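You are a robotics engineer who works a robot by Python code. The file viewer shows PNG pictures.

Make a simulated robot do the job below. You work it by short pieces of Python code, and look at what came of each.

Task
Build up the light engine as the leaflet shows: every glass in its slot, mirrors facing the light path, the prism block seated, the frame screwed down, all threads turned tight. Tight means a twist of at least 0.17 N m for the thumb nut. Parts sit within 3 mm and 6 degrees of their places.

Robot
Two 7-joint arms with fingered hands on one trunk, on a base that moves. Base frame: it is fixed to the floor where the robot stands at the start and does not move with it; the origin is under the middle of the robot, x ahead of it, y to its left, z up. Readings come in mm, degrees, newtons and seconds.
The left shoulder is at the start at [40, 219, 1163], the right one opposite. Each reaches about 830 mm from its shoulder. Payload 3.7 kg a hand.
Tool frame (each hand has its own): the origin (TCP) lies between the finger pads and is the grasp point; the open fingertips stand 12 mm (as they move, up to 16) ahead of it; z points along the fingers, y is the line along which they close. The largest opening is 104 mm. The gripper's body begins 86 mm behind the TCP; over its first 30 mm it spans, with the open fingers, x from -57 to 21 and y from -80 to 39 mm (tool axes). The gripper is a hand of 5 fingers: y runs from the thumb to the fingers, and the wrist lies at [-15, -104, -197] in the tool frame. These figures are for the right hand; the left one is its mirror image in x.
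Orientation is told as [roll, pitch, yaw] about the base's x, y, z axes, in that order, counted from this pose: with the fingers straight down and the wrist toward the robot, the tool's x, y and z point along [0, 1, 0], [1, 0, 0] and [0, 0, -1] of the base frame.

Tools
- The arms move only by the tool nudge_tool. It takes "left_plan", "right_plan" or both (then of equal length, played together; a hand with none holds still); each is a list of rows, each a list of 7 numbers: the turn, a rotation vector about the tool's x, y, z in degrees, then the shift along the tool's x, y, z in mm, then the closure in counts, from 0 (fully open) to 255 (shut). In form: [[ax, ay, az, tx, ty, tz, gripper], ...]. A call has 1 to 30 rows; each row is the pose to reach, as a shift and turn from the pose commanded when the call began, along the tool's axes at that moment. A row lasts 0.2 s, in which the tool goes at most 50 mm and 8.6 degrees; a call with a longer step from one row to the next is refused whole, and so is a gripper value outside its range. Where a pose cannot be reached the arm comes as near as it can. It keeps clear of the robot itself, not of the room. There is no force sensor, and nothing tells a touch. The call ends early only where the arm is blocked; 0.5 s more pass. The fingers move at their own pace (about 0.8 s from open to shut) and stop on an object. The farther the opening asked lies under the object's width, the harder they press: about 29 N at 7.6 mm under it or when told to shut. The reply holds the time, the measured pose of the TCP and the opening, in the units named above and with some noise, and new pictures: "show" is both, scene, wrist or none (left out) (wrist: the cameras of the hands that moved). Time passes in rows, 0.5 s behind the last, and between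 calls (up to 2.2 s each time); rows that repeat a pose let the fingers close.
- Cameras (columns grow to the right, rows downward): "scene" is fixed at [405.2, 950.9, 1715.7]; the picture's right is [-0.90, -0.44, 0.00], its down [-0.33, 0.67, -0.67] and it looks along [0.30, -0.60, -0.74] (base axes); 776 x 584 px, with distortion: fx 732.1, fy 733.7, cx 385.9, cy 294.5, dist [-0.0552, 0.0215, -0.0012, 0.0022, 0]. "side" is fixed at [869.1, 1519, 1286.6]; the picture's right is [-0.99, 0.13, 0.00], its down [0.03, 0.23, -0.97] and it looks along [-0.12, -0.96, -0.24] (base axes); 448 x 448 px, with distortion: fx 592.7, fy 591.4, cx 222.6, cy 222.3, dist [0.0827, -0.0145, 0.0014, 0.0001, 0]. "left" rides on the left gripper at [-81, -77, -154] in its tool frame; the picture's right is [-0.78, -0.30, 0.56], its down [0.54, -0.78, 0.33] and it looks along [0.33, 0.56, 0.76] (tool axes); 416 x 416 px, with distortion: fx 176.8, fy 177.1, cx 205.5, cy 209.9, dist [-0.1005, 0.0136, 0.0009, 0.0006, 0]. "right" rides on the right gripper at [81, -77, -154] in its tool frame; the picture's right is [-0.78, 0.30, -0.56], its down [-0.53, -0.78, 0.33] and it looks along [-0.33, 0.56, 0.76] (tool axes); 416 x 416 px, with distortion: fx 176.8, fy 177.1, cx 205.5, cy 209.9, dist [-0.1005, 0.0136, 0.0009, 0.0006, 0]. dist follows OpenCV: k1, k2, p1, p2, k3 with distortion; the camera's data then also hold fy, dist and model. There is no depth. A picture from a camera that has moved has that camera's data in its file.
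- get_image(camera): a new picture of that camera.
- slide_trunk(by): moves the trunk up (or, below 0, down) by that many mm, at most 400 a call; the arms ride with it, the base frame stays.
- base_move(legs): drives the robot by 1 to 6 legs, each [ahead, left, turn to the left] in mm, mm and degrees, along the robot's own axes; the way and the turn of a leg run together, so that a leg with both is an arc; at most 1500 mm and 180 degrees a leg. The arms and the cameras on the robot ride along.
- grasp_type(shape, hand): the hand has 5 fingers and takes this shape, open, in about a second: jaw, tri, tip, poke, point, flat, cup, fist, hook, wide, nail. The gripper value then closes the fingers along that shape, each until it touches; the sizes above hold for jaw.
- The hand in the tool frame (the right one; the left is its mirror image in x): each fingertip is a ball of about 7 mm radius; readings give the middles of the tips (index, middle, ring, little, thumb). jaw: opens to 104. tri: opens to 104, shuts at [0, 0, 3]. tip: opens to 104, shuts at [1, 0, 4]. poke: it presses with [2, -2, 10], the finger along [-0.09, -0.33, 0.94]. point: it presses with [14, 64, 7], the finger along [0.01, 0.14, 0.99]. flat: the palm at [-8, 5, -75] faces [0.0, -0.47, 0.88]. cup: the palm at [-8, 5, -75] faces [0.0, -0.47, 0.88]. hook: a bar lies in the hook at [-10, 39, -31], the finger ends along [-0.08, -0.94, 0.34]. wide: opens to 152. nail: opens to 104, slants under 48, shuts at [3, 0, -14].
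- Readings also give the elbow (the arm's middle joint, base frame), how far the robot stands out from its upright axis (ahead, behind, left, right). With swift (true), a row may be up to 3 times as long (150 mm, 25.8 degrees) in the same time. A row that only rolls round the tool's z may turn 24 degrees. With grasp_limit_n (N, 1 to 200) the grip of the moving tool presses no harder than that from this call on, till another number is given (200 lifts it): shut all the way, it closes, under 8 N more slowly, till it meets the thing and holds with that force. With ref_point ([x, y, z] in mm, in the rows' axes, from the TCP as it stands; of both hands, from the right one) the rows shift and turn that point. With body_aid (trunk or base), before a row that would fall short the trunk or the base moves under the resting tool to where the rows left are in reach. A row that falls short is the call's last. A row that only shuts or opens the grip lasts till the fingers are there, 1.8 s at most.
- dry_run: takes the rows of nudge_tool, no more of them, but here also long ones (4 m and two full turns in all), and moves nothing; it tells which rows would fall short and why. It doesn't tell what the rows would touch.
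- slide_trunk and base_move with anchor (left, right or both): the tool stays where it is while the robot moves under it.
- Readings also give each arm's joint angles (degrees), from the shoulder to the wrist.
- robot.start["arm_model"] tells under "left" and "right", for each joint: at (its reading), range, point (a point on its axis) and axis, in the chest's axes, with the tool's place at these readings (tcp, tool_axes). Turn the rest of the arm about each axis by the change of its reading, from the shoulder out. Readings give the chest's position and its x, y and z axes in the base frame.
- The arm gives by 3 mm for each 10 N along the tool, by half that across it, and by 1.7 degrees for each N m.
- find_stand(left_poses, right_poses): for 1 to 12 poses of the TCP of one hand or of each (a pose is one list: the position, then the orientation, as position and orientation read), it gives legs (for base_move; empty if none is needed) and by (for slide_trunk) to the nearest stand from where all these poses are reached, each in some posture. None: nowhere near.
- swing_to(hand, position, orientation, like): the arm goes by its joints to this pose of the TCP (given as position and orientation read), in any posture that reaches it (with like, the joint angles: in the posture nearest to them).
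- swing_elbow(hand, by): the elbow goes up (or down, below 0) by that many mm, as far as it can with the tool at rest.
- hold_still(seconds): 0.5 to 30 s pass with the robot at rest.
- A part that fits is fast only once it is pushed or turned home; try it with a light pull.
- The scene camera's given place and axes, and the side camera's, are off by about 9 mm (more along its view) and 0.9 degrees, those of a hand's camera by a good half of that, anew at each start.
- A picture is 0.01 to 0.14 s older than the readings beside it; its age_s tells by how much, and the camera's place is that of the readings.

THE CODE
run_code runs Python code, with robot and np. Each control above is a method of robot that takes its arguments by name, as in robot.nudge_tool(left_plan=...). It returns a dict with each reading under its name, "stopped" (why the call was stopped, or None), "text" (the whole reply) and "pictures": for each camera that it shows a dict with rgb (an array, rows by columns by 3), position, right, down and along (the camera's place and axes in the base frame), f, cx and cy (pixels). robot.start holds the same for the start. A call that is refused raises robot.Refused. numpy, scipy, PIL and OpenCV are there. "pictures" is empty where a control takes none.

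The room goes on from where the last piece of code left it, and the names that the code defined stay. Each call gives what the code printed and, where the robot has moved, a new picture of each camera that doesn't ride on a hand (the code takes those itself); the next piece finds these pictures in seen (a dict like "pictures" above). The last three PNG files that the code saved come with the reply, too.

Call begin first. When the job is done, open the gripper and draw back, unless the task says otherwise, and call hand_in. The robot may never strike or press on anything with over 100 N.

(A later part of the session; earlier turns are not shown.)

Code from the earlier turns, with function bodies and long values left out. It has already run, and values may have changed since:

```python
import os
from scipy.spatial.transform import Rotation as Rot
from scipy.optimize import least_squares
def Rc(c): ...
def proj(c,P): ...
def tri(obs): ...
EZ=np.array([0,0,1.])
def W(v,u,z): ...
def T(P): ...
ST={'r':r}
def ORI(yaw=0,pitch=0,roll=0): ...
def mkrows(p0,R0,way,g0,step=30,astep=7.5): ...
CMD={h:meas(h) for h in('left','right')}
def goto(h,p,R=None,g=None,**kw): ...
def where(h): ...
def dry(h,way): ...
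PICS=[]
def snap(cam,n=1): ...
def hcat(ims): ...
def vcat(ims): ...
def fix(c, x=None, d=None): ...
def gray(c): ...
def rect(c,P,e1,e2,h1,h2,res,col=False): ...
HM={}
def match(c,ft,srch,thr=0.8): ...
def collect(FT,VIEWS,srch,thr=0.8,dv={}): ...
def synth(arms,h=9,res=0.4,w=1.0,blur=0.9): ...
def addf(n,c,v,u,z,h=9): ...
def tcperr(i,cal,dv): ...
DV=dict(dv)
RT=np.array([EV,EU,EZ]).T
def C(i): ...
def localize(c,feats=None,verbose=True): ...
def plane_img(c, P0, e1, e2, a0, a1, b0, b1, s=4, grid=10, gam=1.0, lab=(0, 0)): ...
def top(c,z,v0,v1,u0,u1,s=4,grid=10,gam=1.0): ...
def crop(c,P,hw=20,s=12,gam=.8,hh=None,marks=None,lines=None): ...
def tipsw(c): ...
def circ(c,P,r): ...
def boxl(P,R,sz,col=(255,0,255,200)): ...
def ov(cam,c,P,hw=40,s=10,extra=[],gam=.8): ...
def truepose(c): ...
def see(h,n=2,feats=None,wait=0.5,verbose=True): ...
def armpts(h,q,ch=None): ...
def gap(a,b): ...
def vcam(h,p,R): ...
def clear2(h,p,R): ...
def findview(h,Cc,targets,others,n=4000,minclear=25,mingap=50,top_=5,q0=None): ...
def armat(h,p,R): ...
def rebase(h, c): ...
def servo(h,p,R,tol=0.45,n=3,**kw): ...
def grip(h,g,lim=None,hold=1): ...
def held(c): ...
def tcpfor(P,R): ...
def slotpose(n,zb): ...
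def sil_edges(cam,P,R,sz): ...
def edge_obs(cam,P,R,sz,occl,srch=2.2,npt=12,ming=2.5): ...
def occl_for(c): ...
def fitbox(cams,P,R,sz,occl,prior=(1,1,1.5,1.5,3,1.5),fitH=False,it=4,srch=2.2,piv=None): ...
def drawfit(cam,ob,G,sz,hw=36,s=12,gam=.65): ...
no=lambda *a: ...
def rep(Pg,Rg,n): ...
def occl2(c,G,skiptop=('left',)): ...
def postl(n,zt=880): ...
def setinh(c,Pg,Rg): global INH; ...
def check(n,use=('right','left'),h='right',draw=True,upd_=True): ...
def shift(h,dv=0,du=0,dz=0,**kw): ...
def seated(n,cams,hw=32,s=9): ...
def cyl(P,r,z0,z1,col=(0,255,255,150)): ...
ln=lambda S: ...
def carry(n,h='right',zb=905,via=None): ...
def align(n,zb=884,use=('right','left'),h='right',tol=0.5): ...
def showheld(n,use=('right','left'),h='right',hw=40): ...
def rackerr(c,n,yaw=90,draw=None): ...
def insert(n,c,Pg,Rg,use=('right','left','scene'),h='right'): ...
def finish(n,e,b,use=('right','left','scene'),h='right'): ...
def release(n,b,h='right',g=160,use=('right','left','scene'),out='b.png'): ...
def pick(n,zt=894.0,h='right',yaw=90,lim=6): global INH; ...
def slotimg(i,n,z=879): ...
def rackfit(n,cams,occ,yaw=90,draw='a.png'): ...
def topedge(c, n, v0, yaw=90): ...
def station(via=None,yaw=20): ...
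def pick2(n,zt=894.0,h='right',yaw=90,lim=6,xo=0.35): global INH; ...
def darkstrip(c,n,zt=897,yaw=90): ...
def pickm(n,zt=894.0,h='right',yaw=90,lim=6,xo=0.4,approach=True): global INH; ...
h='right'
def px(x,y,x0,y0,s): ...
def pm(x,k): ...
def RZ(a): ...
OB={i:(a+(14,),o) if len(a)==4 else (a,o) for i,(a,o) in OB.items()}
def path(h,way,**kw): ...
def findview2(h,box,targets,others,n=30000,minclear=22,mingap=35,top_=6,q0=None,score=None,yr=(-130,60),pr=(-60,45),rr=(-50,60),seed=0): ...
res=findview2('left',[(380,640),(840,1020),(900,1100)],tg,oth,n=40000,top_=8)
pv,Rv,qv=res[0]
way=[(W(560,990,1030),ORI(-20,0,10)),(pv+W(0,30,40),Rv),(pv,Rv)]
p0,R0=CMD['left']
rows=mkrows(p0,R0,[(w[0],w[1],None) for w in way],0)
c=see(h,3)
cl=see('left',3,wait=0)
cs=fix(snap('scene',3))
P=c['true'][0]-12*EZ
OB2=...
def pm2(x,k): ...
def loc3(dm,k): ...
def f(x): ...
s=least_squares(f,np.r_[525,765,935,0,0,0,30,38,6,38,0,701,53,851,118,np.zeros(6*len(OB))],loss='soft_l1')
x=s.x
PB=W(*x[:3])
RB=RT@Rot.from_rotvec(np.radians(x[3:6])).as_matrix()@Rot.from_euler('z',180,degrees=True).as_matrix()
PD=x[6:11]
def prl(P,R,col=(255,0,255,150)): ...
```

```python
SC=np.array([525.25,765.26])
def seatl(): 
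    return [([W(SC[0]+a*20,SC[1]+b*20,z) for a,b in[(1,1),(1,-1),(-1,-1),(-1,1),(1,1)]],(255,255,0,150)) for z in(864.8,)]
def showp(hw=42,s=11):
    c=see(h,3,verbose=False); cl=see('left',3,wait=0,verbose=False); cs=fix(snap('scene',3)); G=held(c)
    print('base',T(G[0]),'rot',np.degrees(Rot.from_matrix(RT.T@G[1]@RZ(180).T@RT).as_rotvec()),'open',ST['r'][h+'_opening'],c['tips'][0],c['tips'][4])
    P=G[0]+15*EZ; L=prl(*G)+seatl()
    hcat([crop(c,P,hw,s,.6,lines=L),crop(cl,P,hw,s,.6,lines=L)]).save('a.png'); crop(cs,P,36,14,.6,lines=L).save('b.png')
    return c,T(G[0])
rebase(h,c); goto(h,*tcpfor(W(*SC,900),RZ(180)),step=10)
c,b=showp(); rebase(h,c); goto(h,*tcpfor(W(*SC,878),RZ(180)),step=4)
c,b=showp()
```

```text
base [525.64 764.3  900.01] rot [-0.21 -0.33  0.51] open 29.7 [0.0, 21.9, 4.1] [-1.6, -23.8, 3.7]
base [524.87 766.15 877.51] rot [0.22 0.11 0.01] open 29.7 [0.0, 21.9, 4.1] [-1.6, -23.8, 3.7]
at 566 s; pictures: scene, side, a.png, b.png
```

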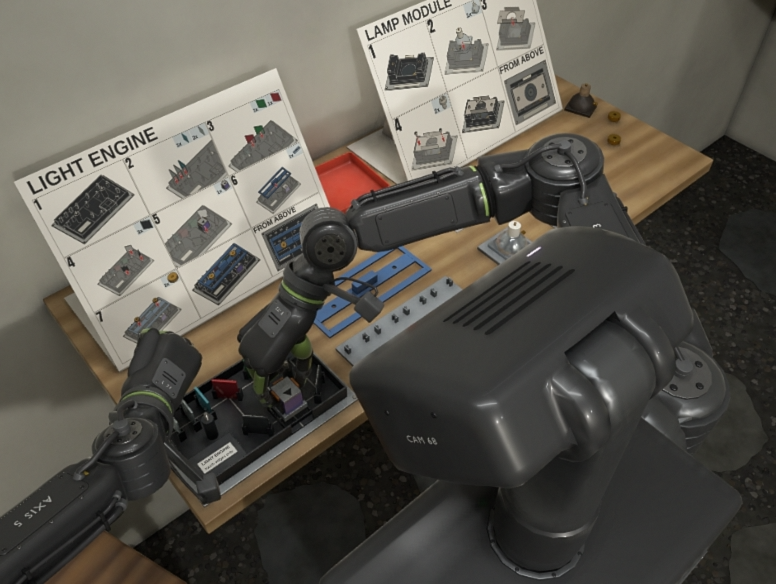

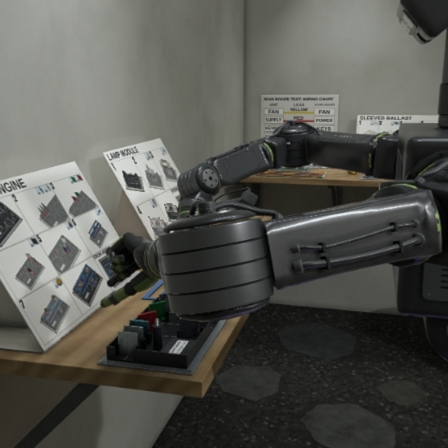

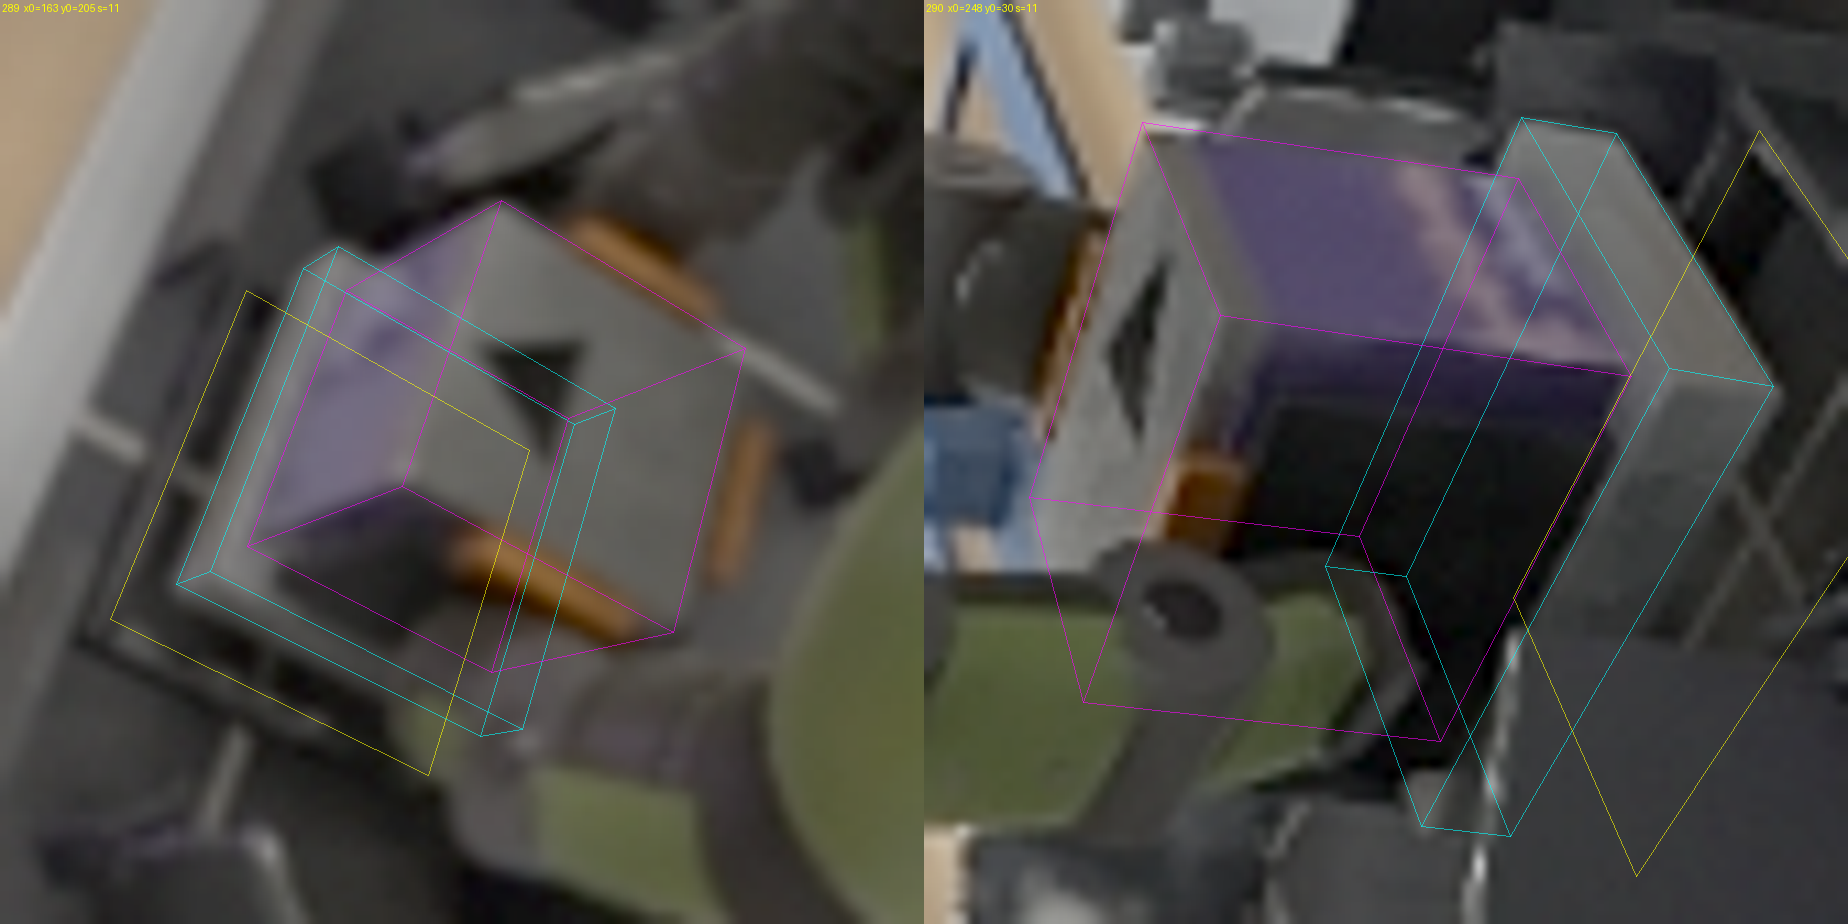

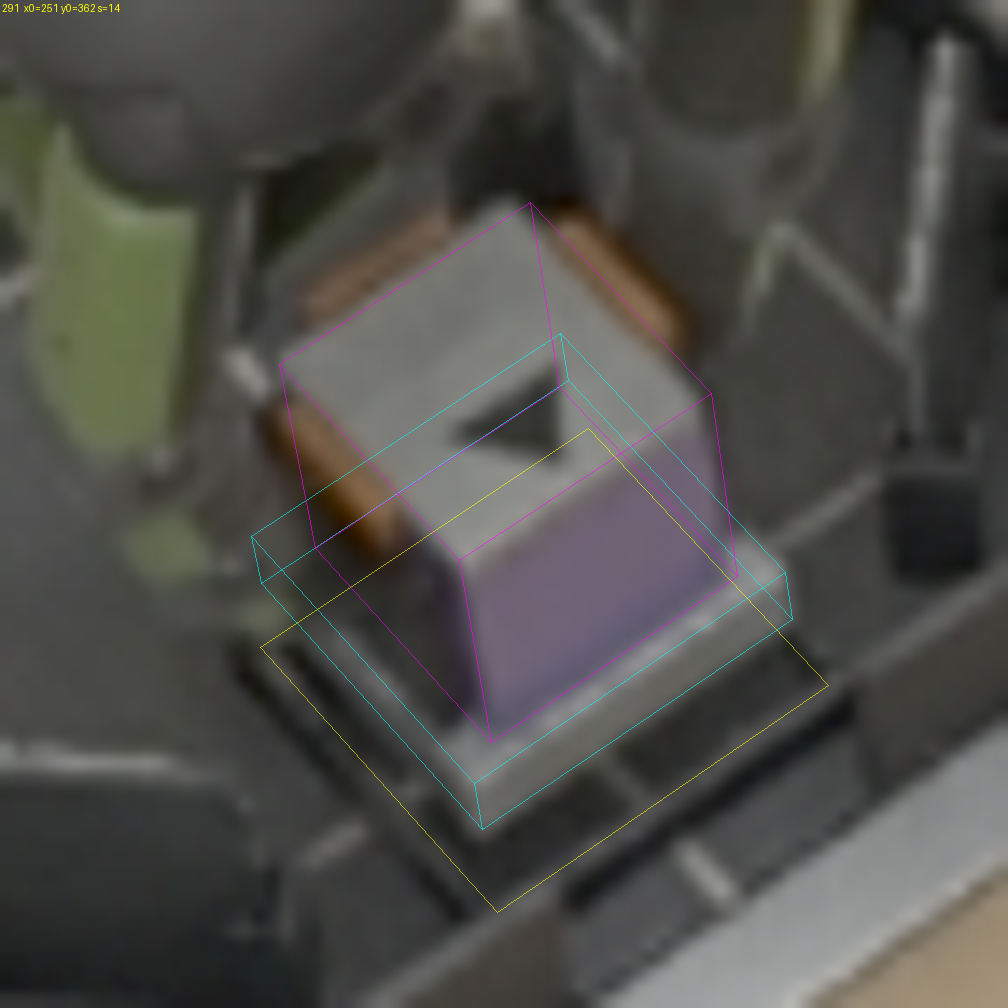

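```python
shift(h,*(0.7*(SC-b[:2])),867.5-b[2],step=3)
c,b=showp()
assert np.abs(SC-b[:2]).max()<1.0
shift(h,*(0.6*(SC-b[:2])),862-b[2],step=1.5)
c,b=showp()
```

```text
base [526.09 765.4  867.88] rot [ 0.25  0.13 -0.02] open 30.4 [0.0, 21.9, 4.1] [1.1, -23.5, 2.6]
base [524.78 765.18 861.66] rot [ 0.29  0.26 -0.03] open 31.1 [0.0, 21.9, 4.1] [-1.3, -23.8, 3.5]
at 569 s; pictures: scene, side, a.png, b.png
```

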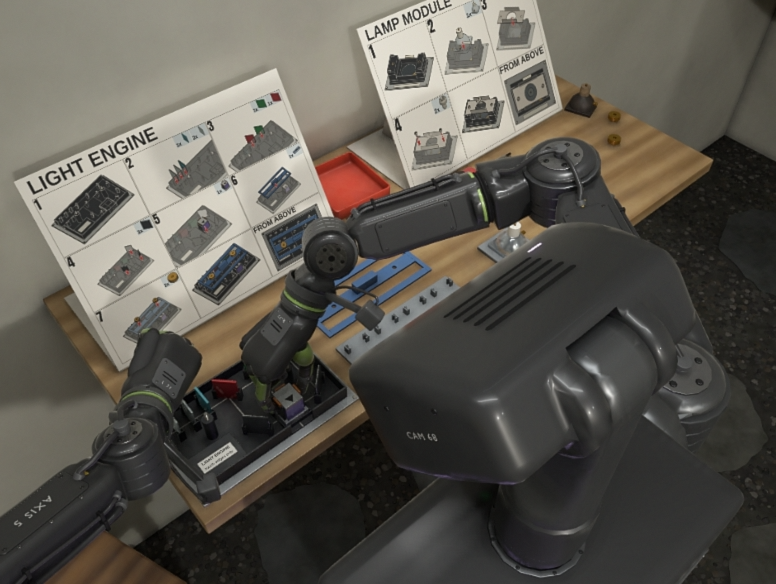

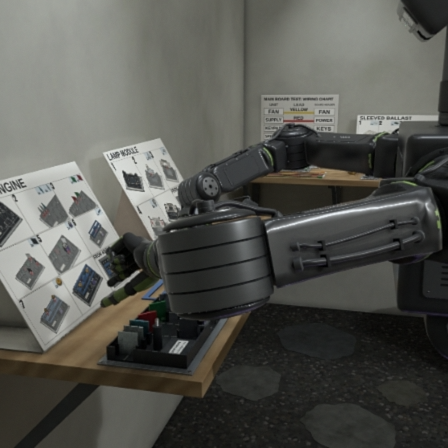

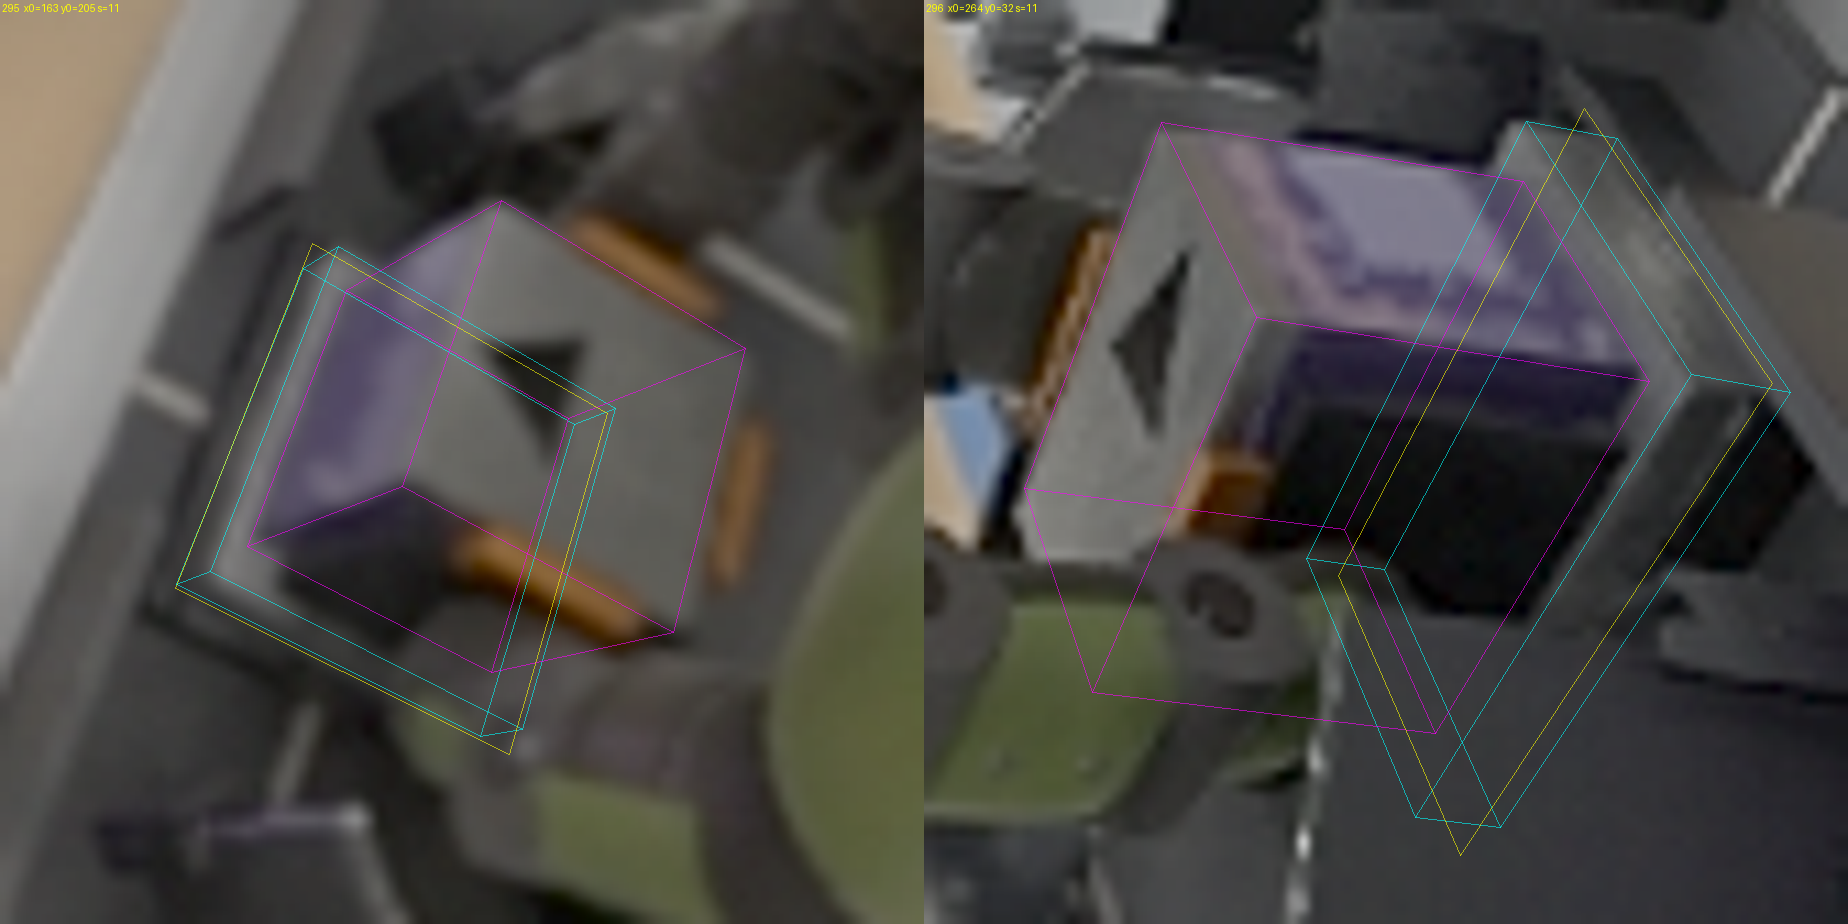

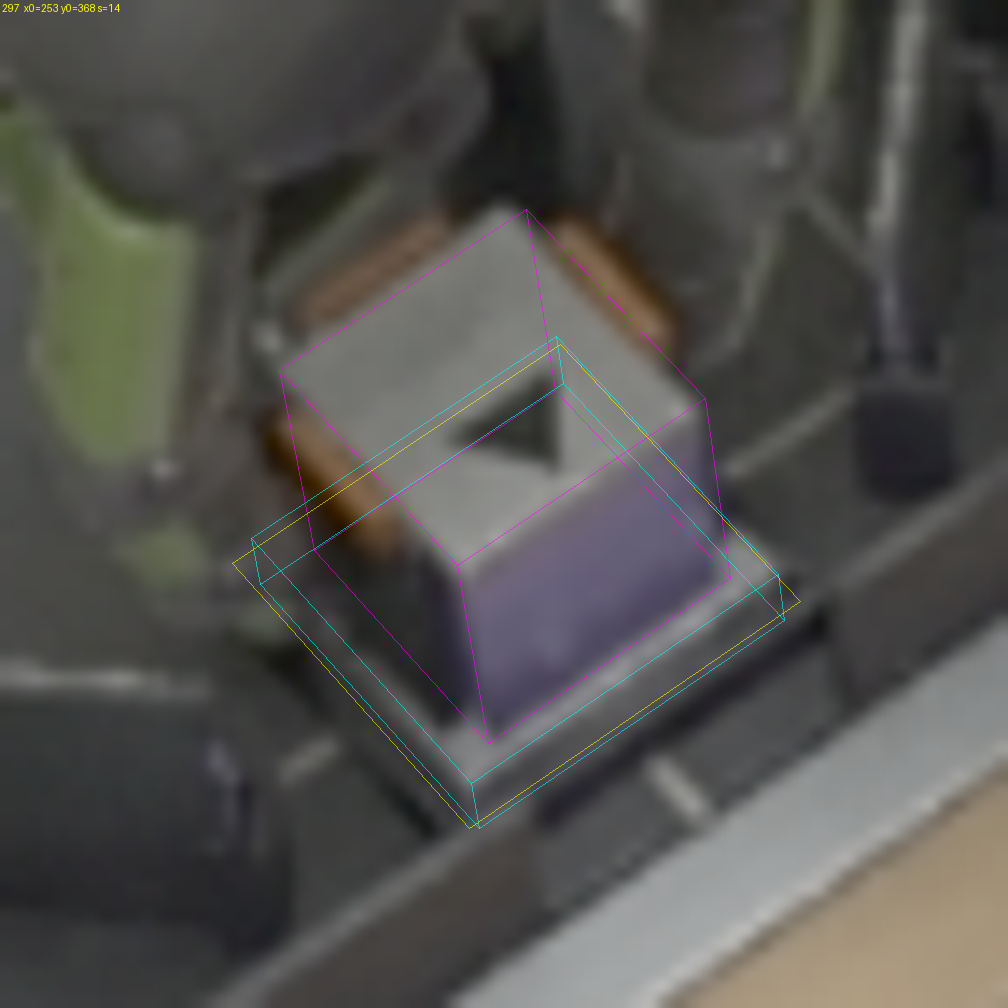

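```python
shift(h,*(0.6*(SC-b[:2])),857.9-b[2],step=1.2)
c,b=showp(); os.replace('a.png','c.png')
grip(h,160,None,2)
shift(h,0,0,20,step=4); shift(h,0,0,55,step=20)
c=see(h,3,verbose=False); cl=see('left',3,wait=0,verbose=False); cs=fix(snap('scene',3)); G=(W(*SC,858.8),RZ(180)); P=G[0]+15*EZ; L=prl(*G)
hcat([crop(c,P,33,14,.6,lines=L),crop(cl,P,42,11,.6,lines=L)]).save('a.png'); crop(cs,P,50,10,.6,lines=L).save('b.png')
```

```text
base [525.16 764.69 858.86] rot [ 0.36  0.25 -0.06] open 31.5 [0.0, 21.9, 4.1] [-1.0, -24.1, 2.6]
grip 160 39.2 [-0.2, 27.6, 4.4] [0.2, -28.1, 3.4]
at 575 s; pictures: scene, side, c.png, a.png, b.png
```

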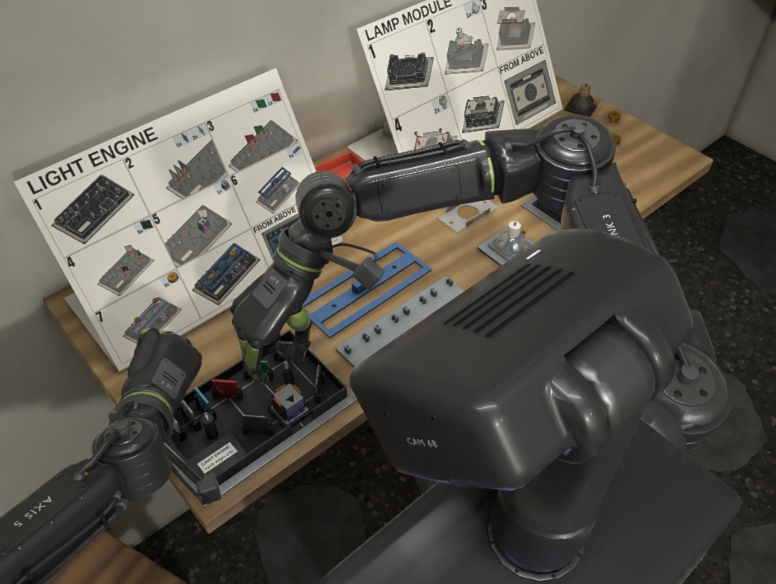

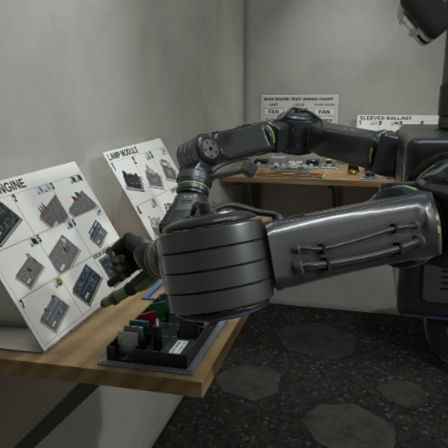

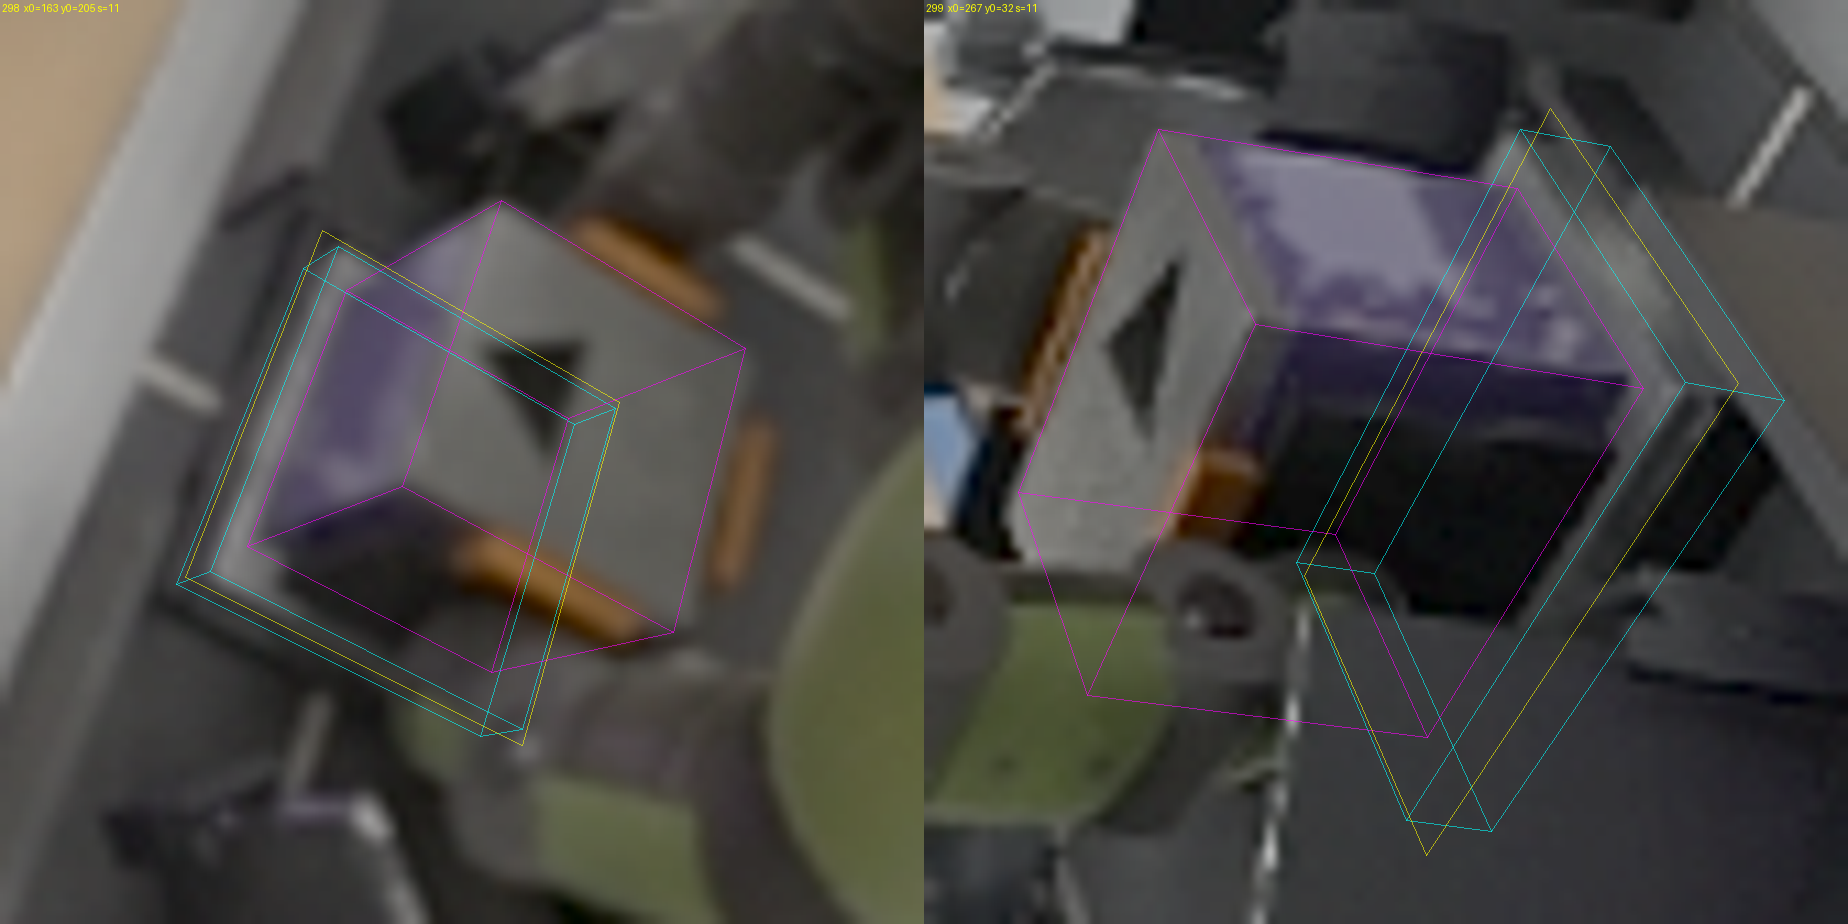

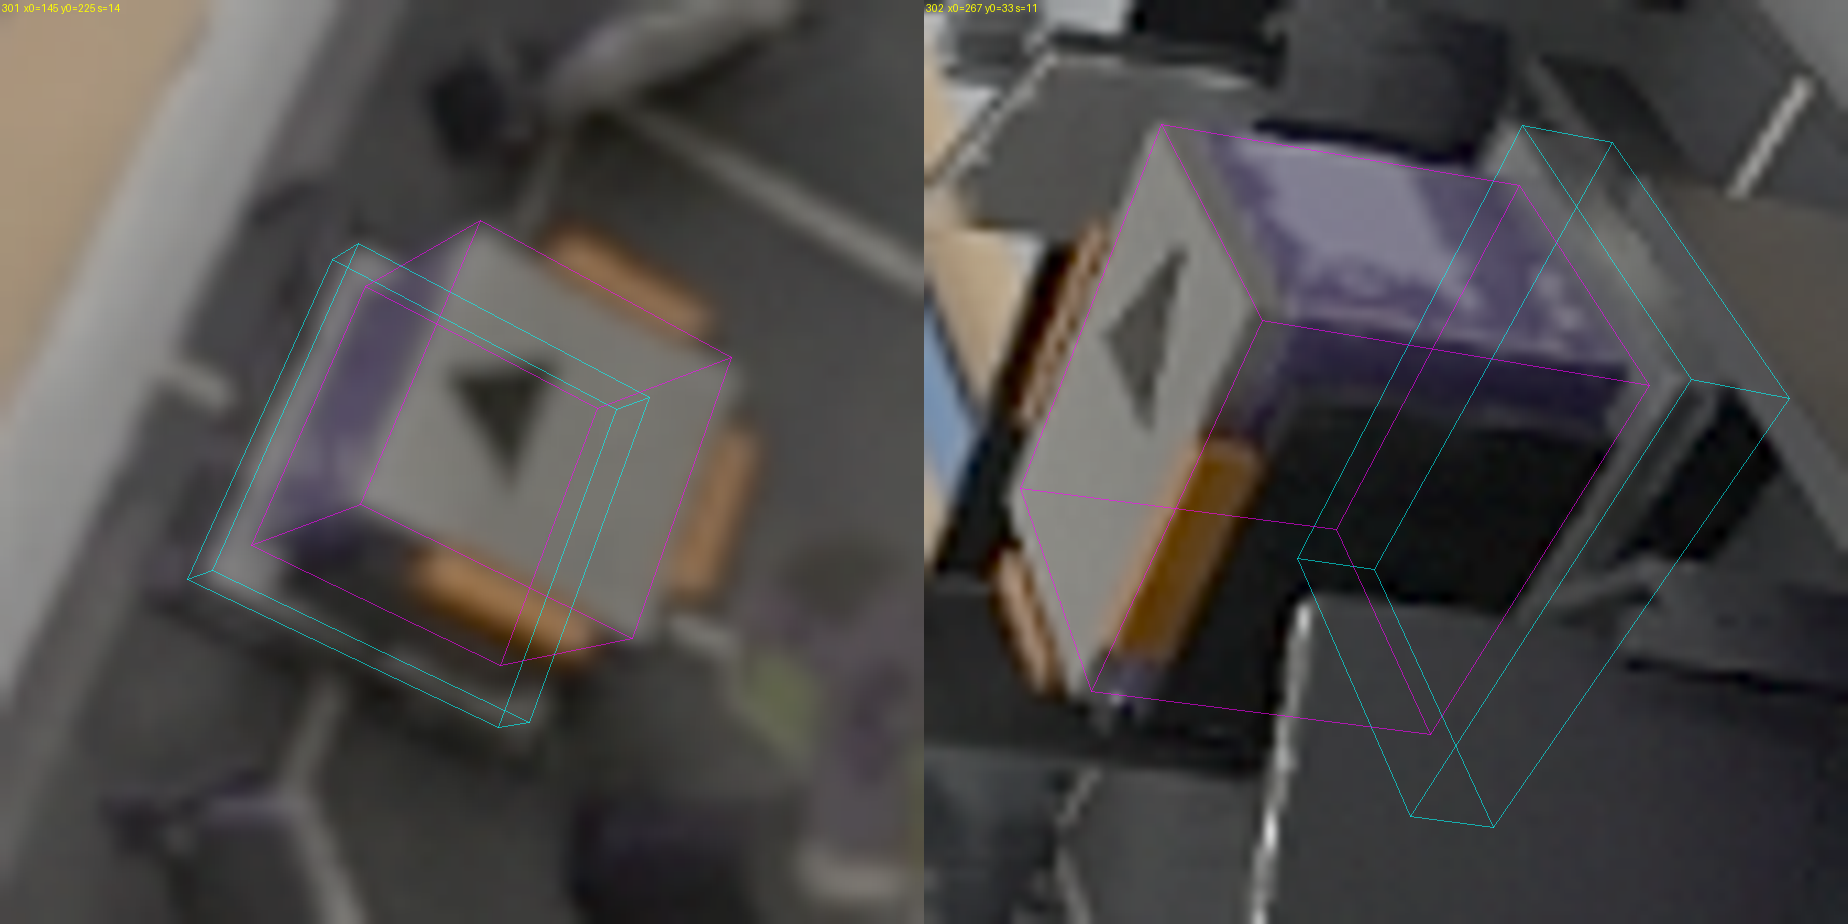

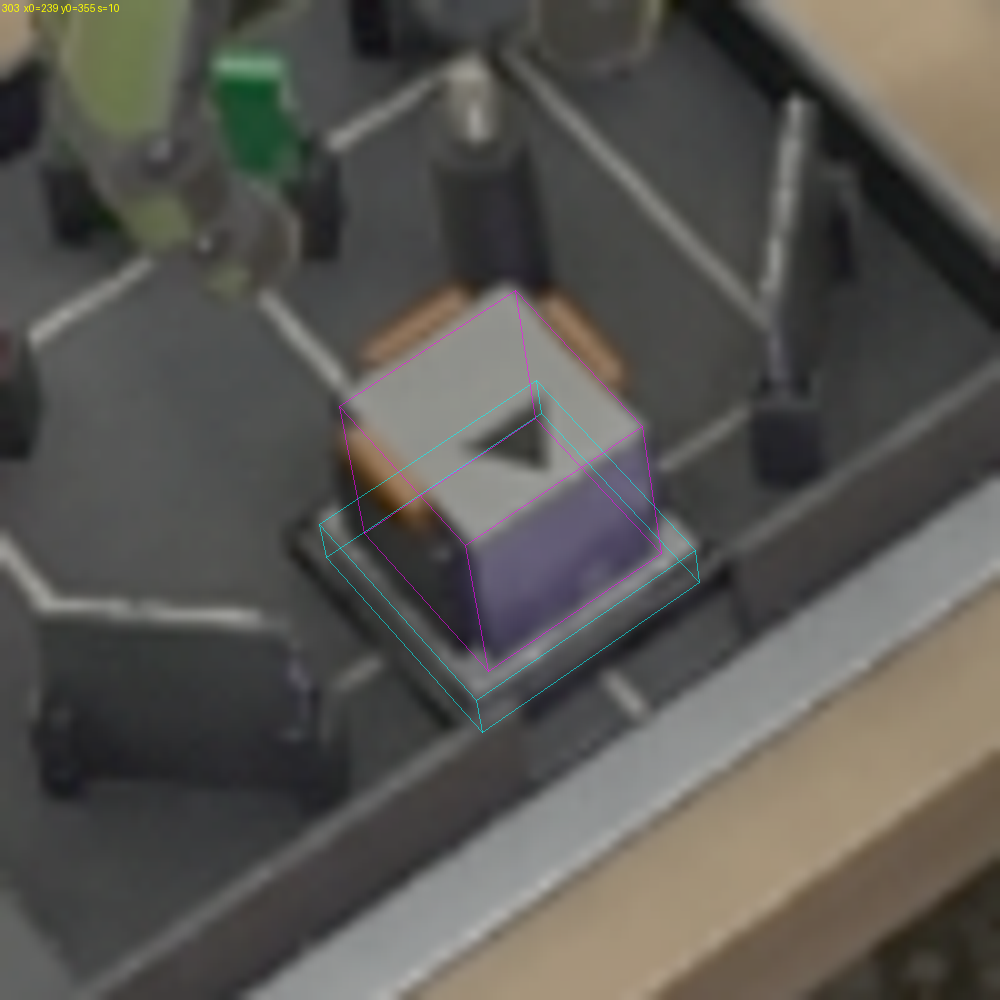

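```python
def cands(Sc,ext,n=20,i0=0):
    cand=[]
    for i,p_ in enumerate(PICS):
        if i>=i0 and p_['cam'] in HM and i in DV:
            cc=C(i); X=(Sc-cc['position'])@Rc(cc).T
            if X[2]<=0: continue
            uv=proj(cc,[Sc+W(a*ext[0],b*ext[1],0) for a in(-1,0,1) for b in(-1,0,1)])
            if uv.min()<5 or uv.max()>410 or np.hypot(X[0],X[1])>1.5*X[2]: continue
            if HM[p_['cam']][uv[:,1].astype(int),uv[:,0].astype(int)].any(): continue
            cand.append((round(np.linalg.norm(X)),i,p_['cam'],T(cc['position']).round(0).tolist()))
    cand.sort(key=lambda t:t[0]); out=[]
    for x in cand:
        if all(np.linalg.norm(np.array(x[3])-y[3])>35 for y in out): out.append(x)
    for x in out[:n]: print(x)
    return out
a=cands(W(642,533,865),(10,25),14); print(); b_=cands(W(563,869,905),(8,8),10); print(); c_=cands(W(563,741,905),(8,8),10)
```

```text
(227, 18, 'right', [538.0, 608.0, 1052.0])
(243, 252, 'right', [509.0, 451.0, 1051.0])
(244, 140, 'right', [471.0, 543.0, 1039.0])
(255, 40, 'left', [581.0, 537.0, 1112.0])
(279, 26, 'right', [660.0, 644.0, 1120.0])
(285, 19, 'right', [558.0, 743.0, 1039.0])
(292, 3, 'right', [481.0, 535.0, 1109.0])
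(298, 220, 'right', [487.0, 718.0, 1040.0])
(302, 37, 'left', [511.0, 646.0, 1113.0])
(326, 214, 'right', [487.0, 720.0, 1082.0])
(335, 41, 'left', [547.0, 701.0, 1139.0])
(360, 242, 'right', [532.0, 827.0, 1043.0])
(368, 180, 'right', [480.0, 781.0, 1083.0])
(382, 236, 'right', [533.0, 827.0, 1083.0])

(151, 284, 'left', [443.0, 930.0, 974.0])
(156, 31, 'left', [588.0, 818.0, 1050.0])
(163, 157, 'right', [487.0, 822.0, 1042.0])
(178, 188, 'right', [482.0, 780.0, 1037.0])
(179, 127, 'right', [527.0, 941.0, 1065.0])
(186, 33, 'left', [529.0, 758.0, 1051.0])
(199, 148, 'right', [488.0, 823.0, 1084.0])
(207, 30, 'left', [570.0, 857.0, 1112.0])
(209, 76, 'left', [554.0, 1063.0, 984.0])
(210, 181, 'right', [483.0, 780.0, 1078.0])

(156, 220, 'right', [487.0, 718.0, 1040.0])
(157, 21, 'right', [518.0, 769.0, 1052.0])
(157, 264, 'left', [525.0, 701.0, 1052.0])
(165, 242, 'right', [532.0, 827.0, 1043.0])
(176, 157, 'right', [487.0, 822.0, 1042.0])
(180, 183, 'right', [483.0, 779.0, 1062.0])
(192, 10, 'right', [571.0, 775.0, 1094.0])
(194, 214, 'right', [487.0, 720.0, 1082.0])
(196, 258, 'left', [527.0, 701.0, 1093.0])
(199, 9, 'right', [509.0, 778.0, 1093.0])
at 575 s; pictures: none, as the robot has not moved
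```

```python
FD=dict(L=216,Wd=90,t=4,hl=44,hw=12,hh=15,hs=128,hr=4.2)
def frl(P,R,col=(255,0,255,150)):
    # P: middle of the frame's underside; R: x across (v), y along (u), z up
    d=FD; L=boxl(P+R@[0,0,d['t']/2],R,(d['Wd'],d['L'],d['t']),col)+boxl(P+R@[0,0,d['t']+d['hh']/2],R,(d['hw'],d['hl'],d['hh']),(255,255,0,150))
    t=np.linspace(0,2*np.pi,30)
    for s_ in(-1,1): L.append(([P+R@[d['hr']*np.cos(a),s_*d['hs']/2+d['hr']*np.sin(a),d['t']] for a in t],(0,255,255,180)))
    return L
FP=(W(642.4,533,851),RZ(0.7))
vcat([hcat([crop(C(i),W(642,533,860),40,12,.8,26,lines=frl(*FP)) for i in ii]) for ii in((18,252),(140,40))]).save('a.png')
ST1,ST2=W(563.25,869.24,0),W(563.25,741.24,0)
sl=lambda S:cyl(S,8,858.8,899)+cyl(S,3,899,911,(255,0,255,150))
vcat([hcat([crop(C(i),S+903*EZ,16,15,.7,lines=sl(S)) for i in ii]) for S,ii in((ST1,(284,31,157,127)),(ST2,(220,21,264,242)))]).save('b.png')
```

```text
at 575 s; pictures: a.png, b.png
```

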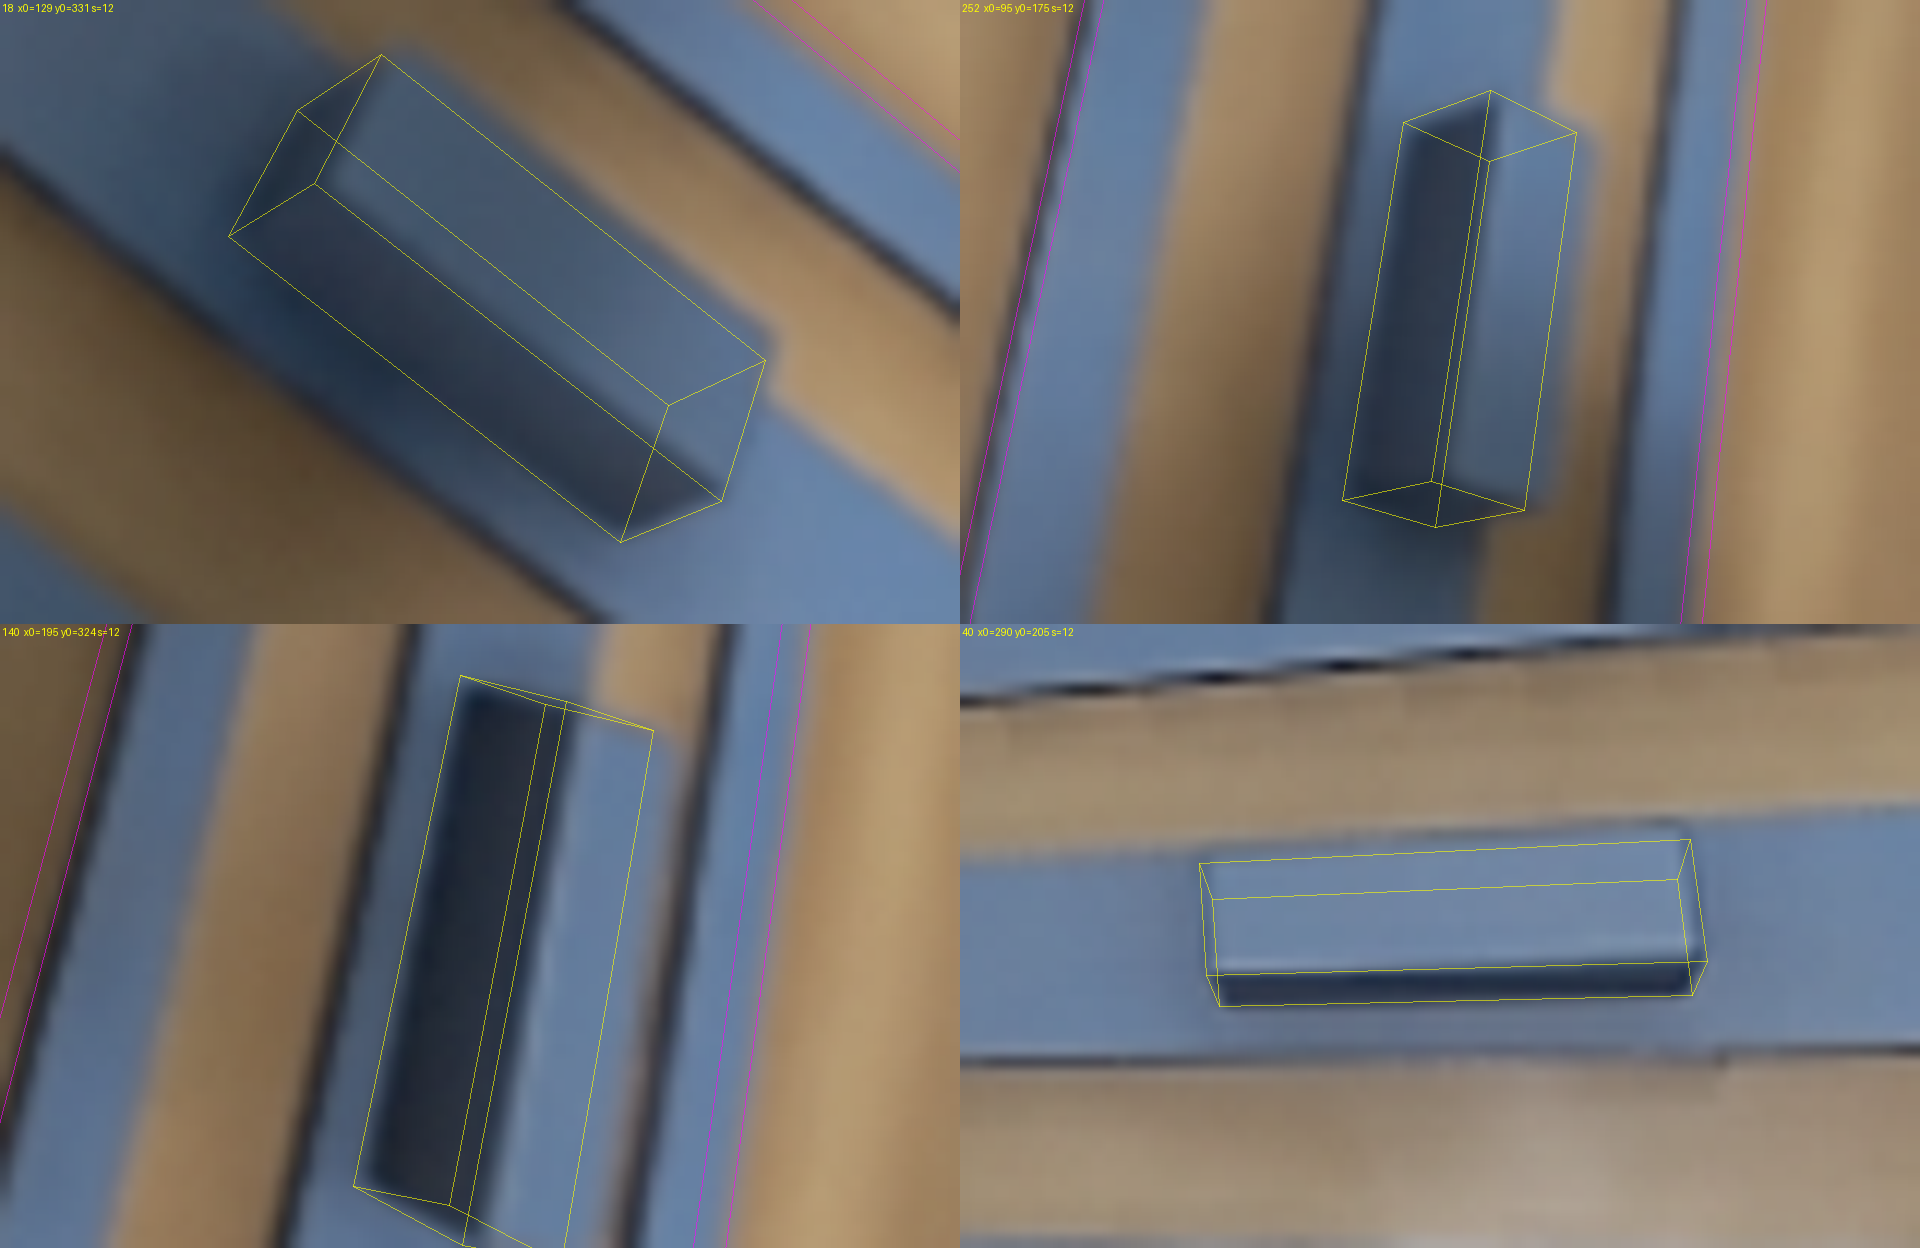

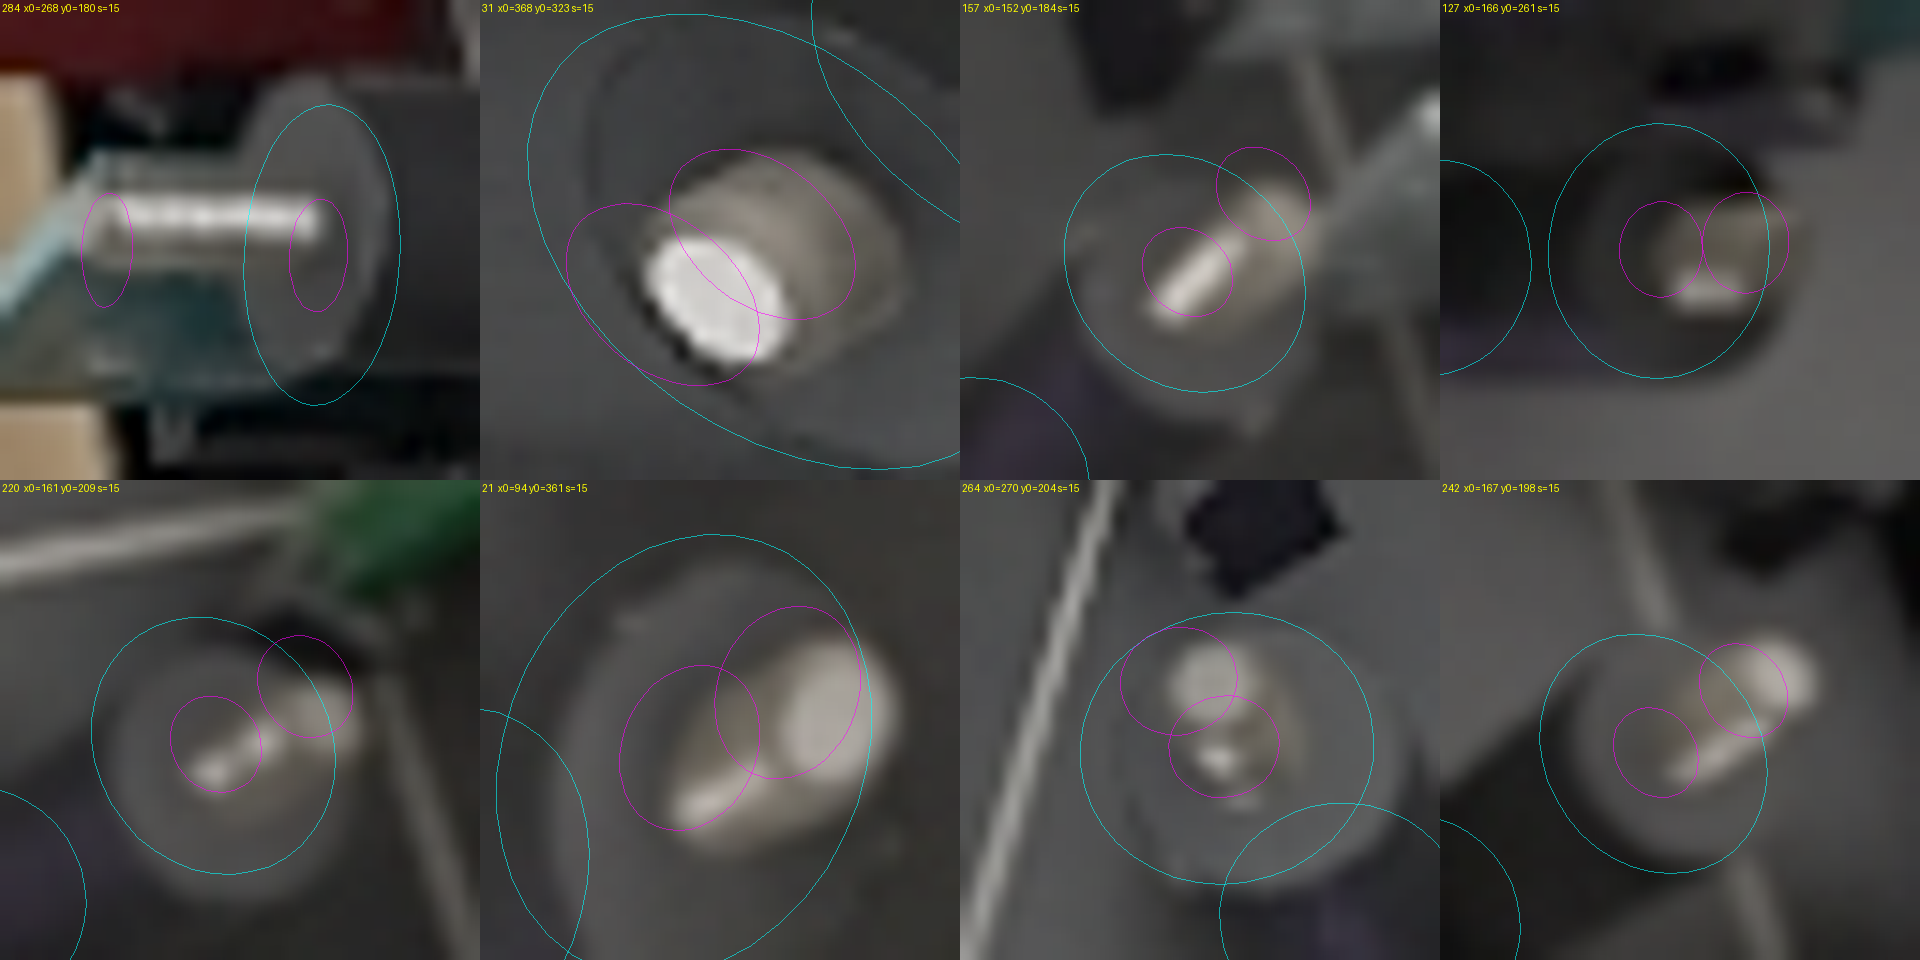

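```python
t1=tri([(C(284),px(85,212,268,180,15)),(C(31),px(238,300,368,323,15)),(C(157),px(322,218,152,184,15))])
t2=tri([(C(220),px(322,235,161,209,15)),(C(21),px(358,232,94,361,15)),(C(264),px(248,203,270,204,15)),(C(242),px(338,195,167,198,15))])
s1_=tri([(C(284),px(310,222,268,180,15)),(C(157),px(235,300,152,184,15))]); s2_=tri([(C(220),px(232,288,161,209,15)),(C(264),px(310,285,270,204,15)),(C(242),px(245,268,167,198,15))])
for t in(t1,t2,s1_,s2_): print(T(t[0]),t[1])
vcat([top(C(i),855,585,700,410,660,7,10) for i in(40,3)]).save('a.png')
```

```text
[563.22 867.12 911.94] [[-0.1, 0.1], [-0.1, -0.0], [-0.1, 0.2]]
[563.31 739.31 912.02] [[0.2, -0.1], [-0.2, 0.1], [0.2, -0.1], [0.0, 0.2]]
[563.06 867.32 899.14] [[0.0, -0.0], [0.0, -0.0]]
[563.13 739.08 899.16] [[-0.4, 0.7], [-0.6, -0.6], [0.1, -0.1]]
at 575 s; pictures: a.png
```

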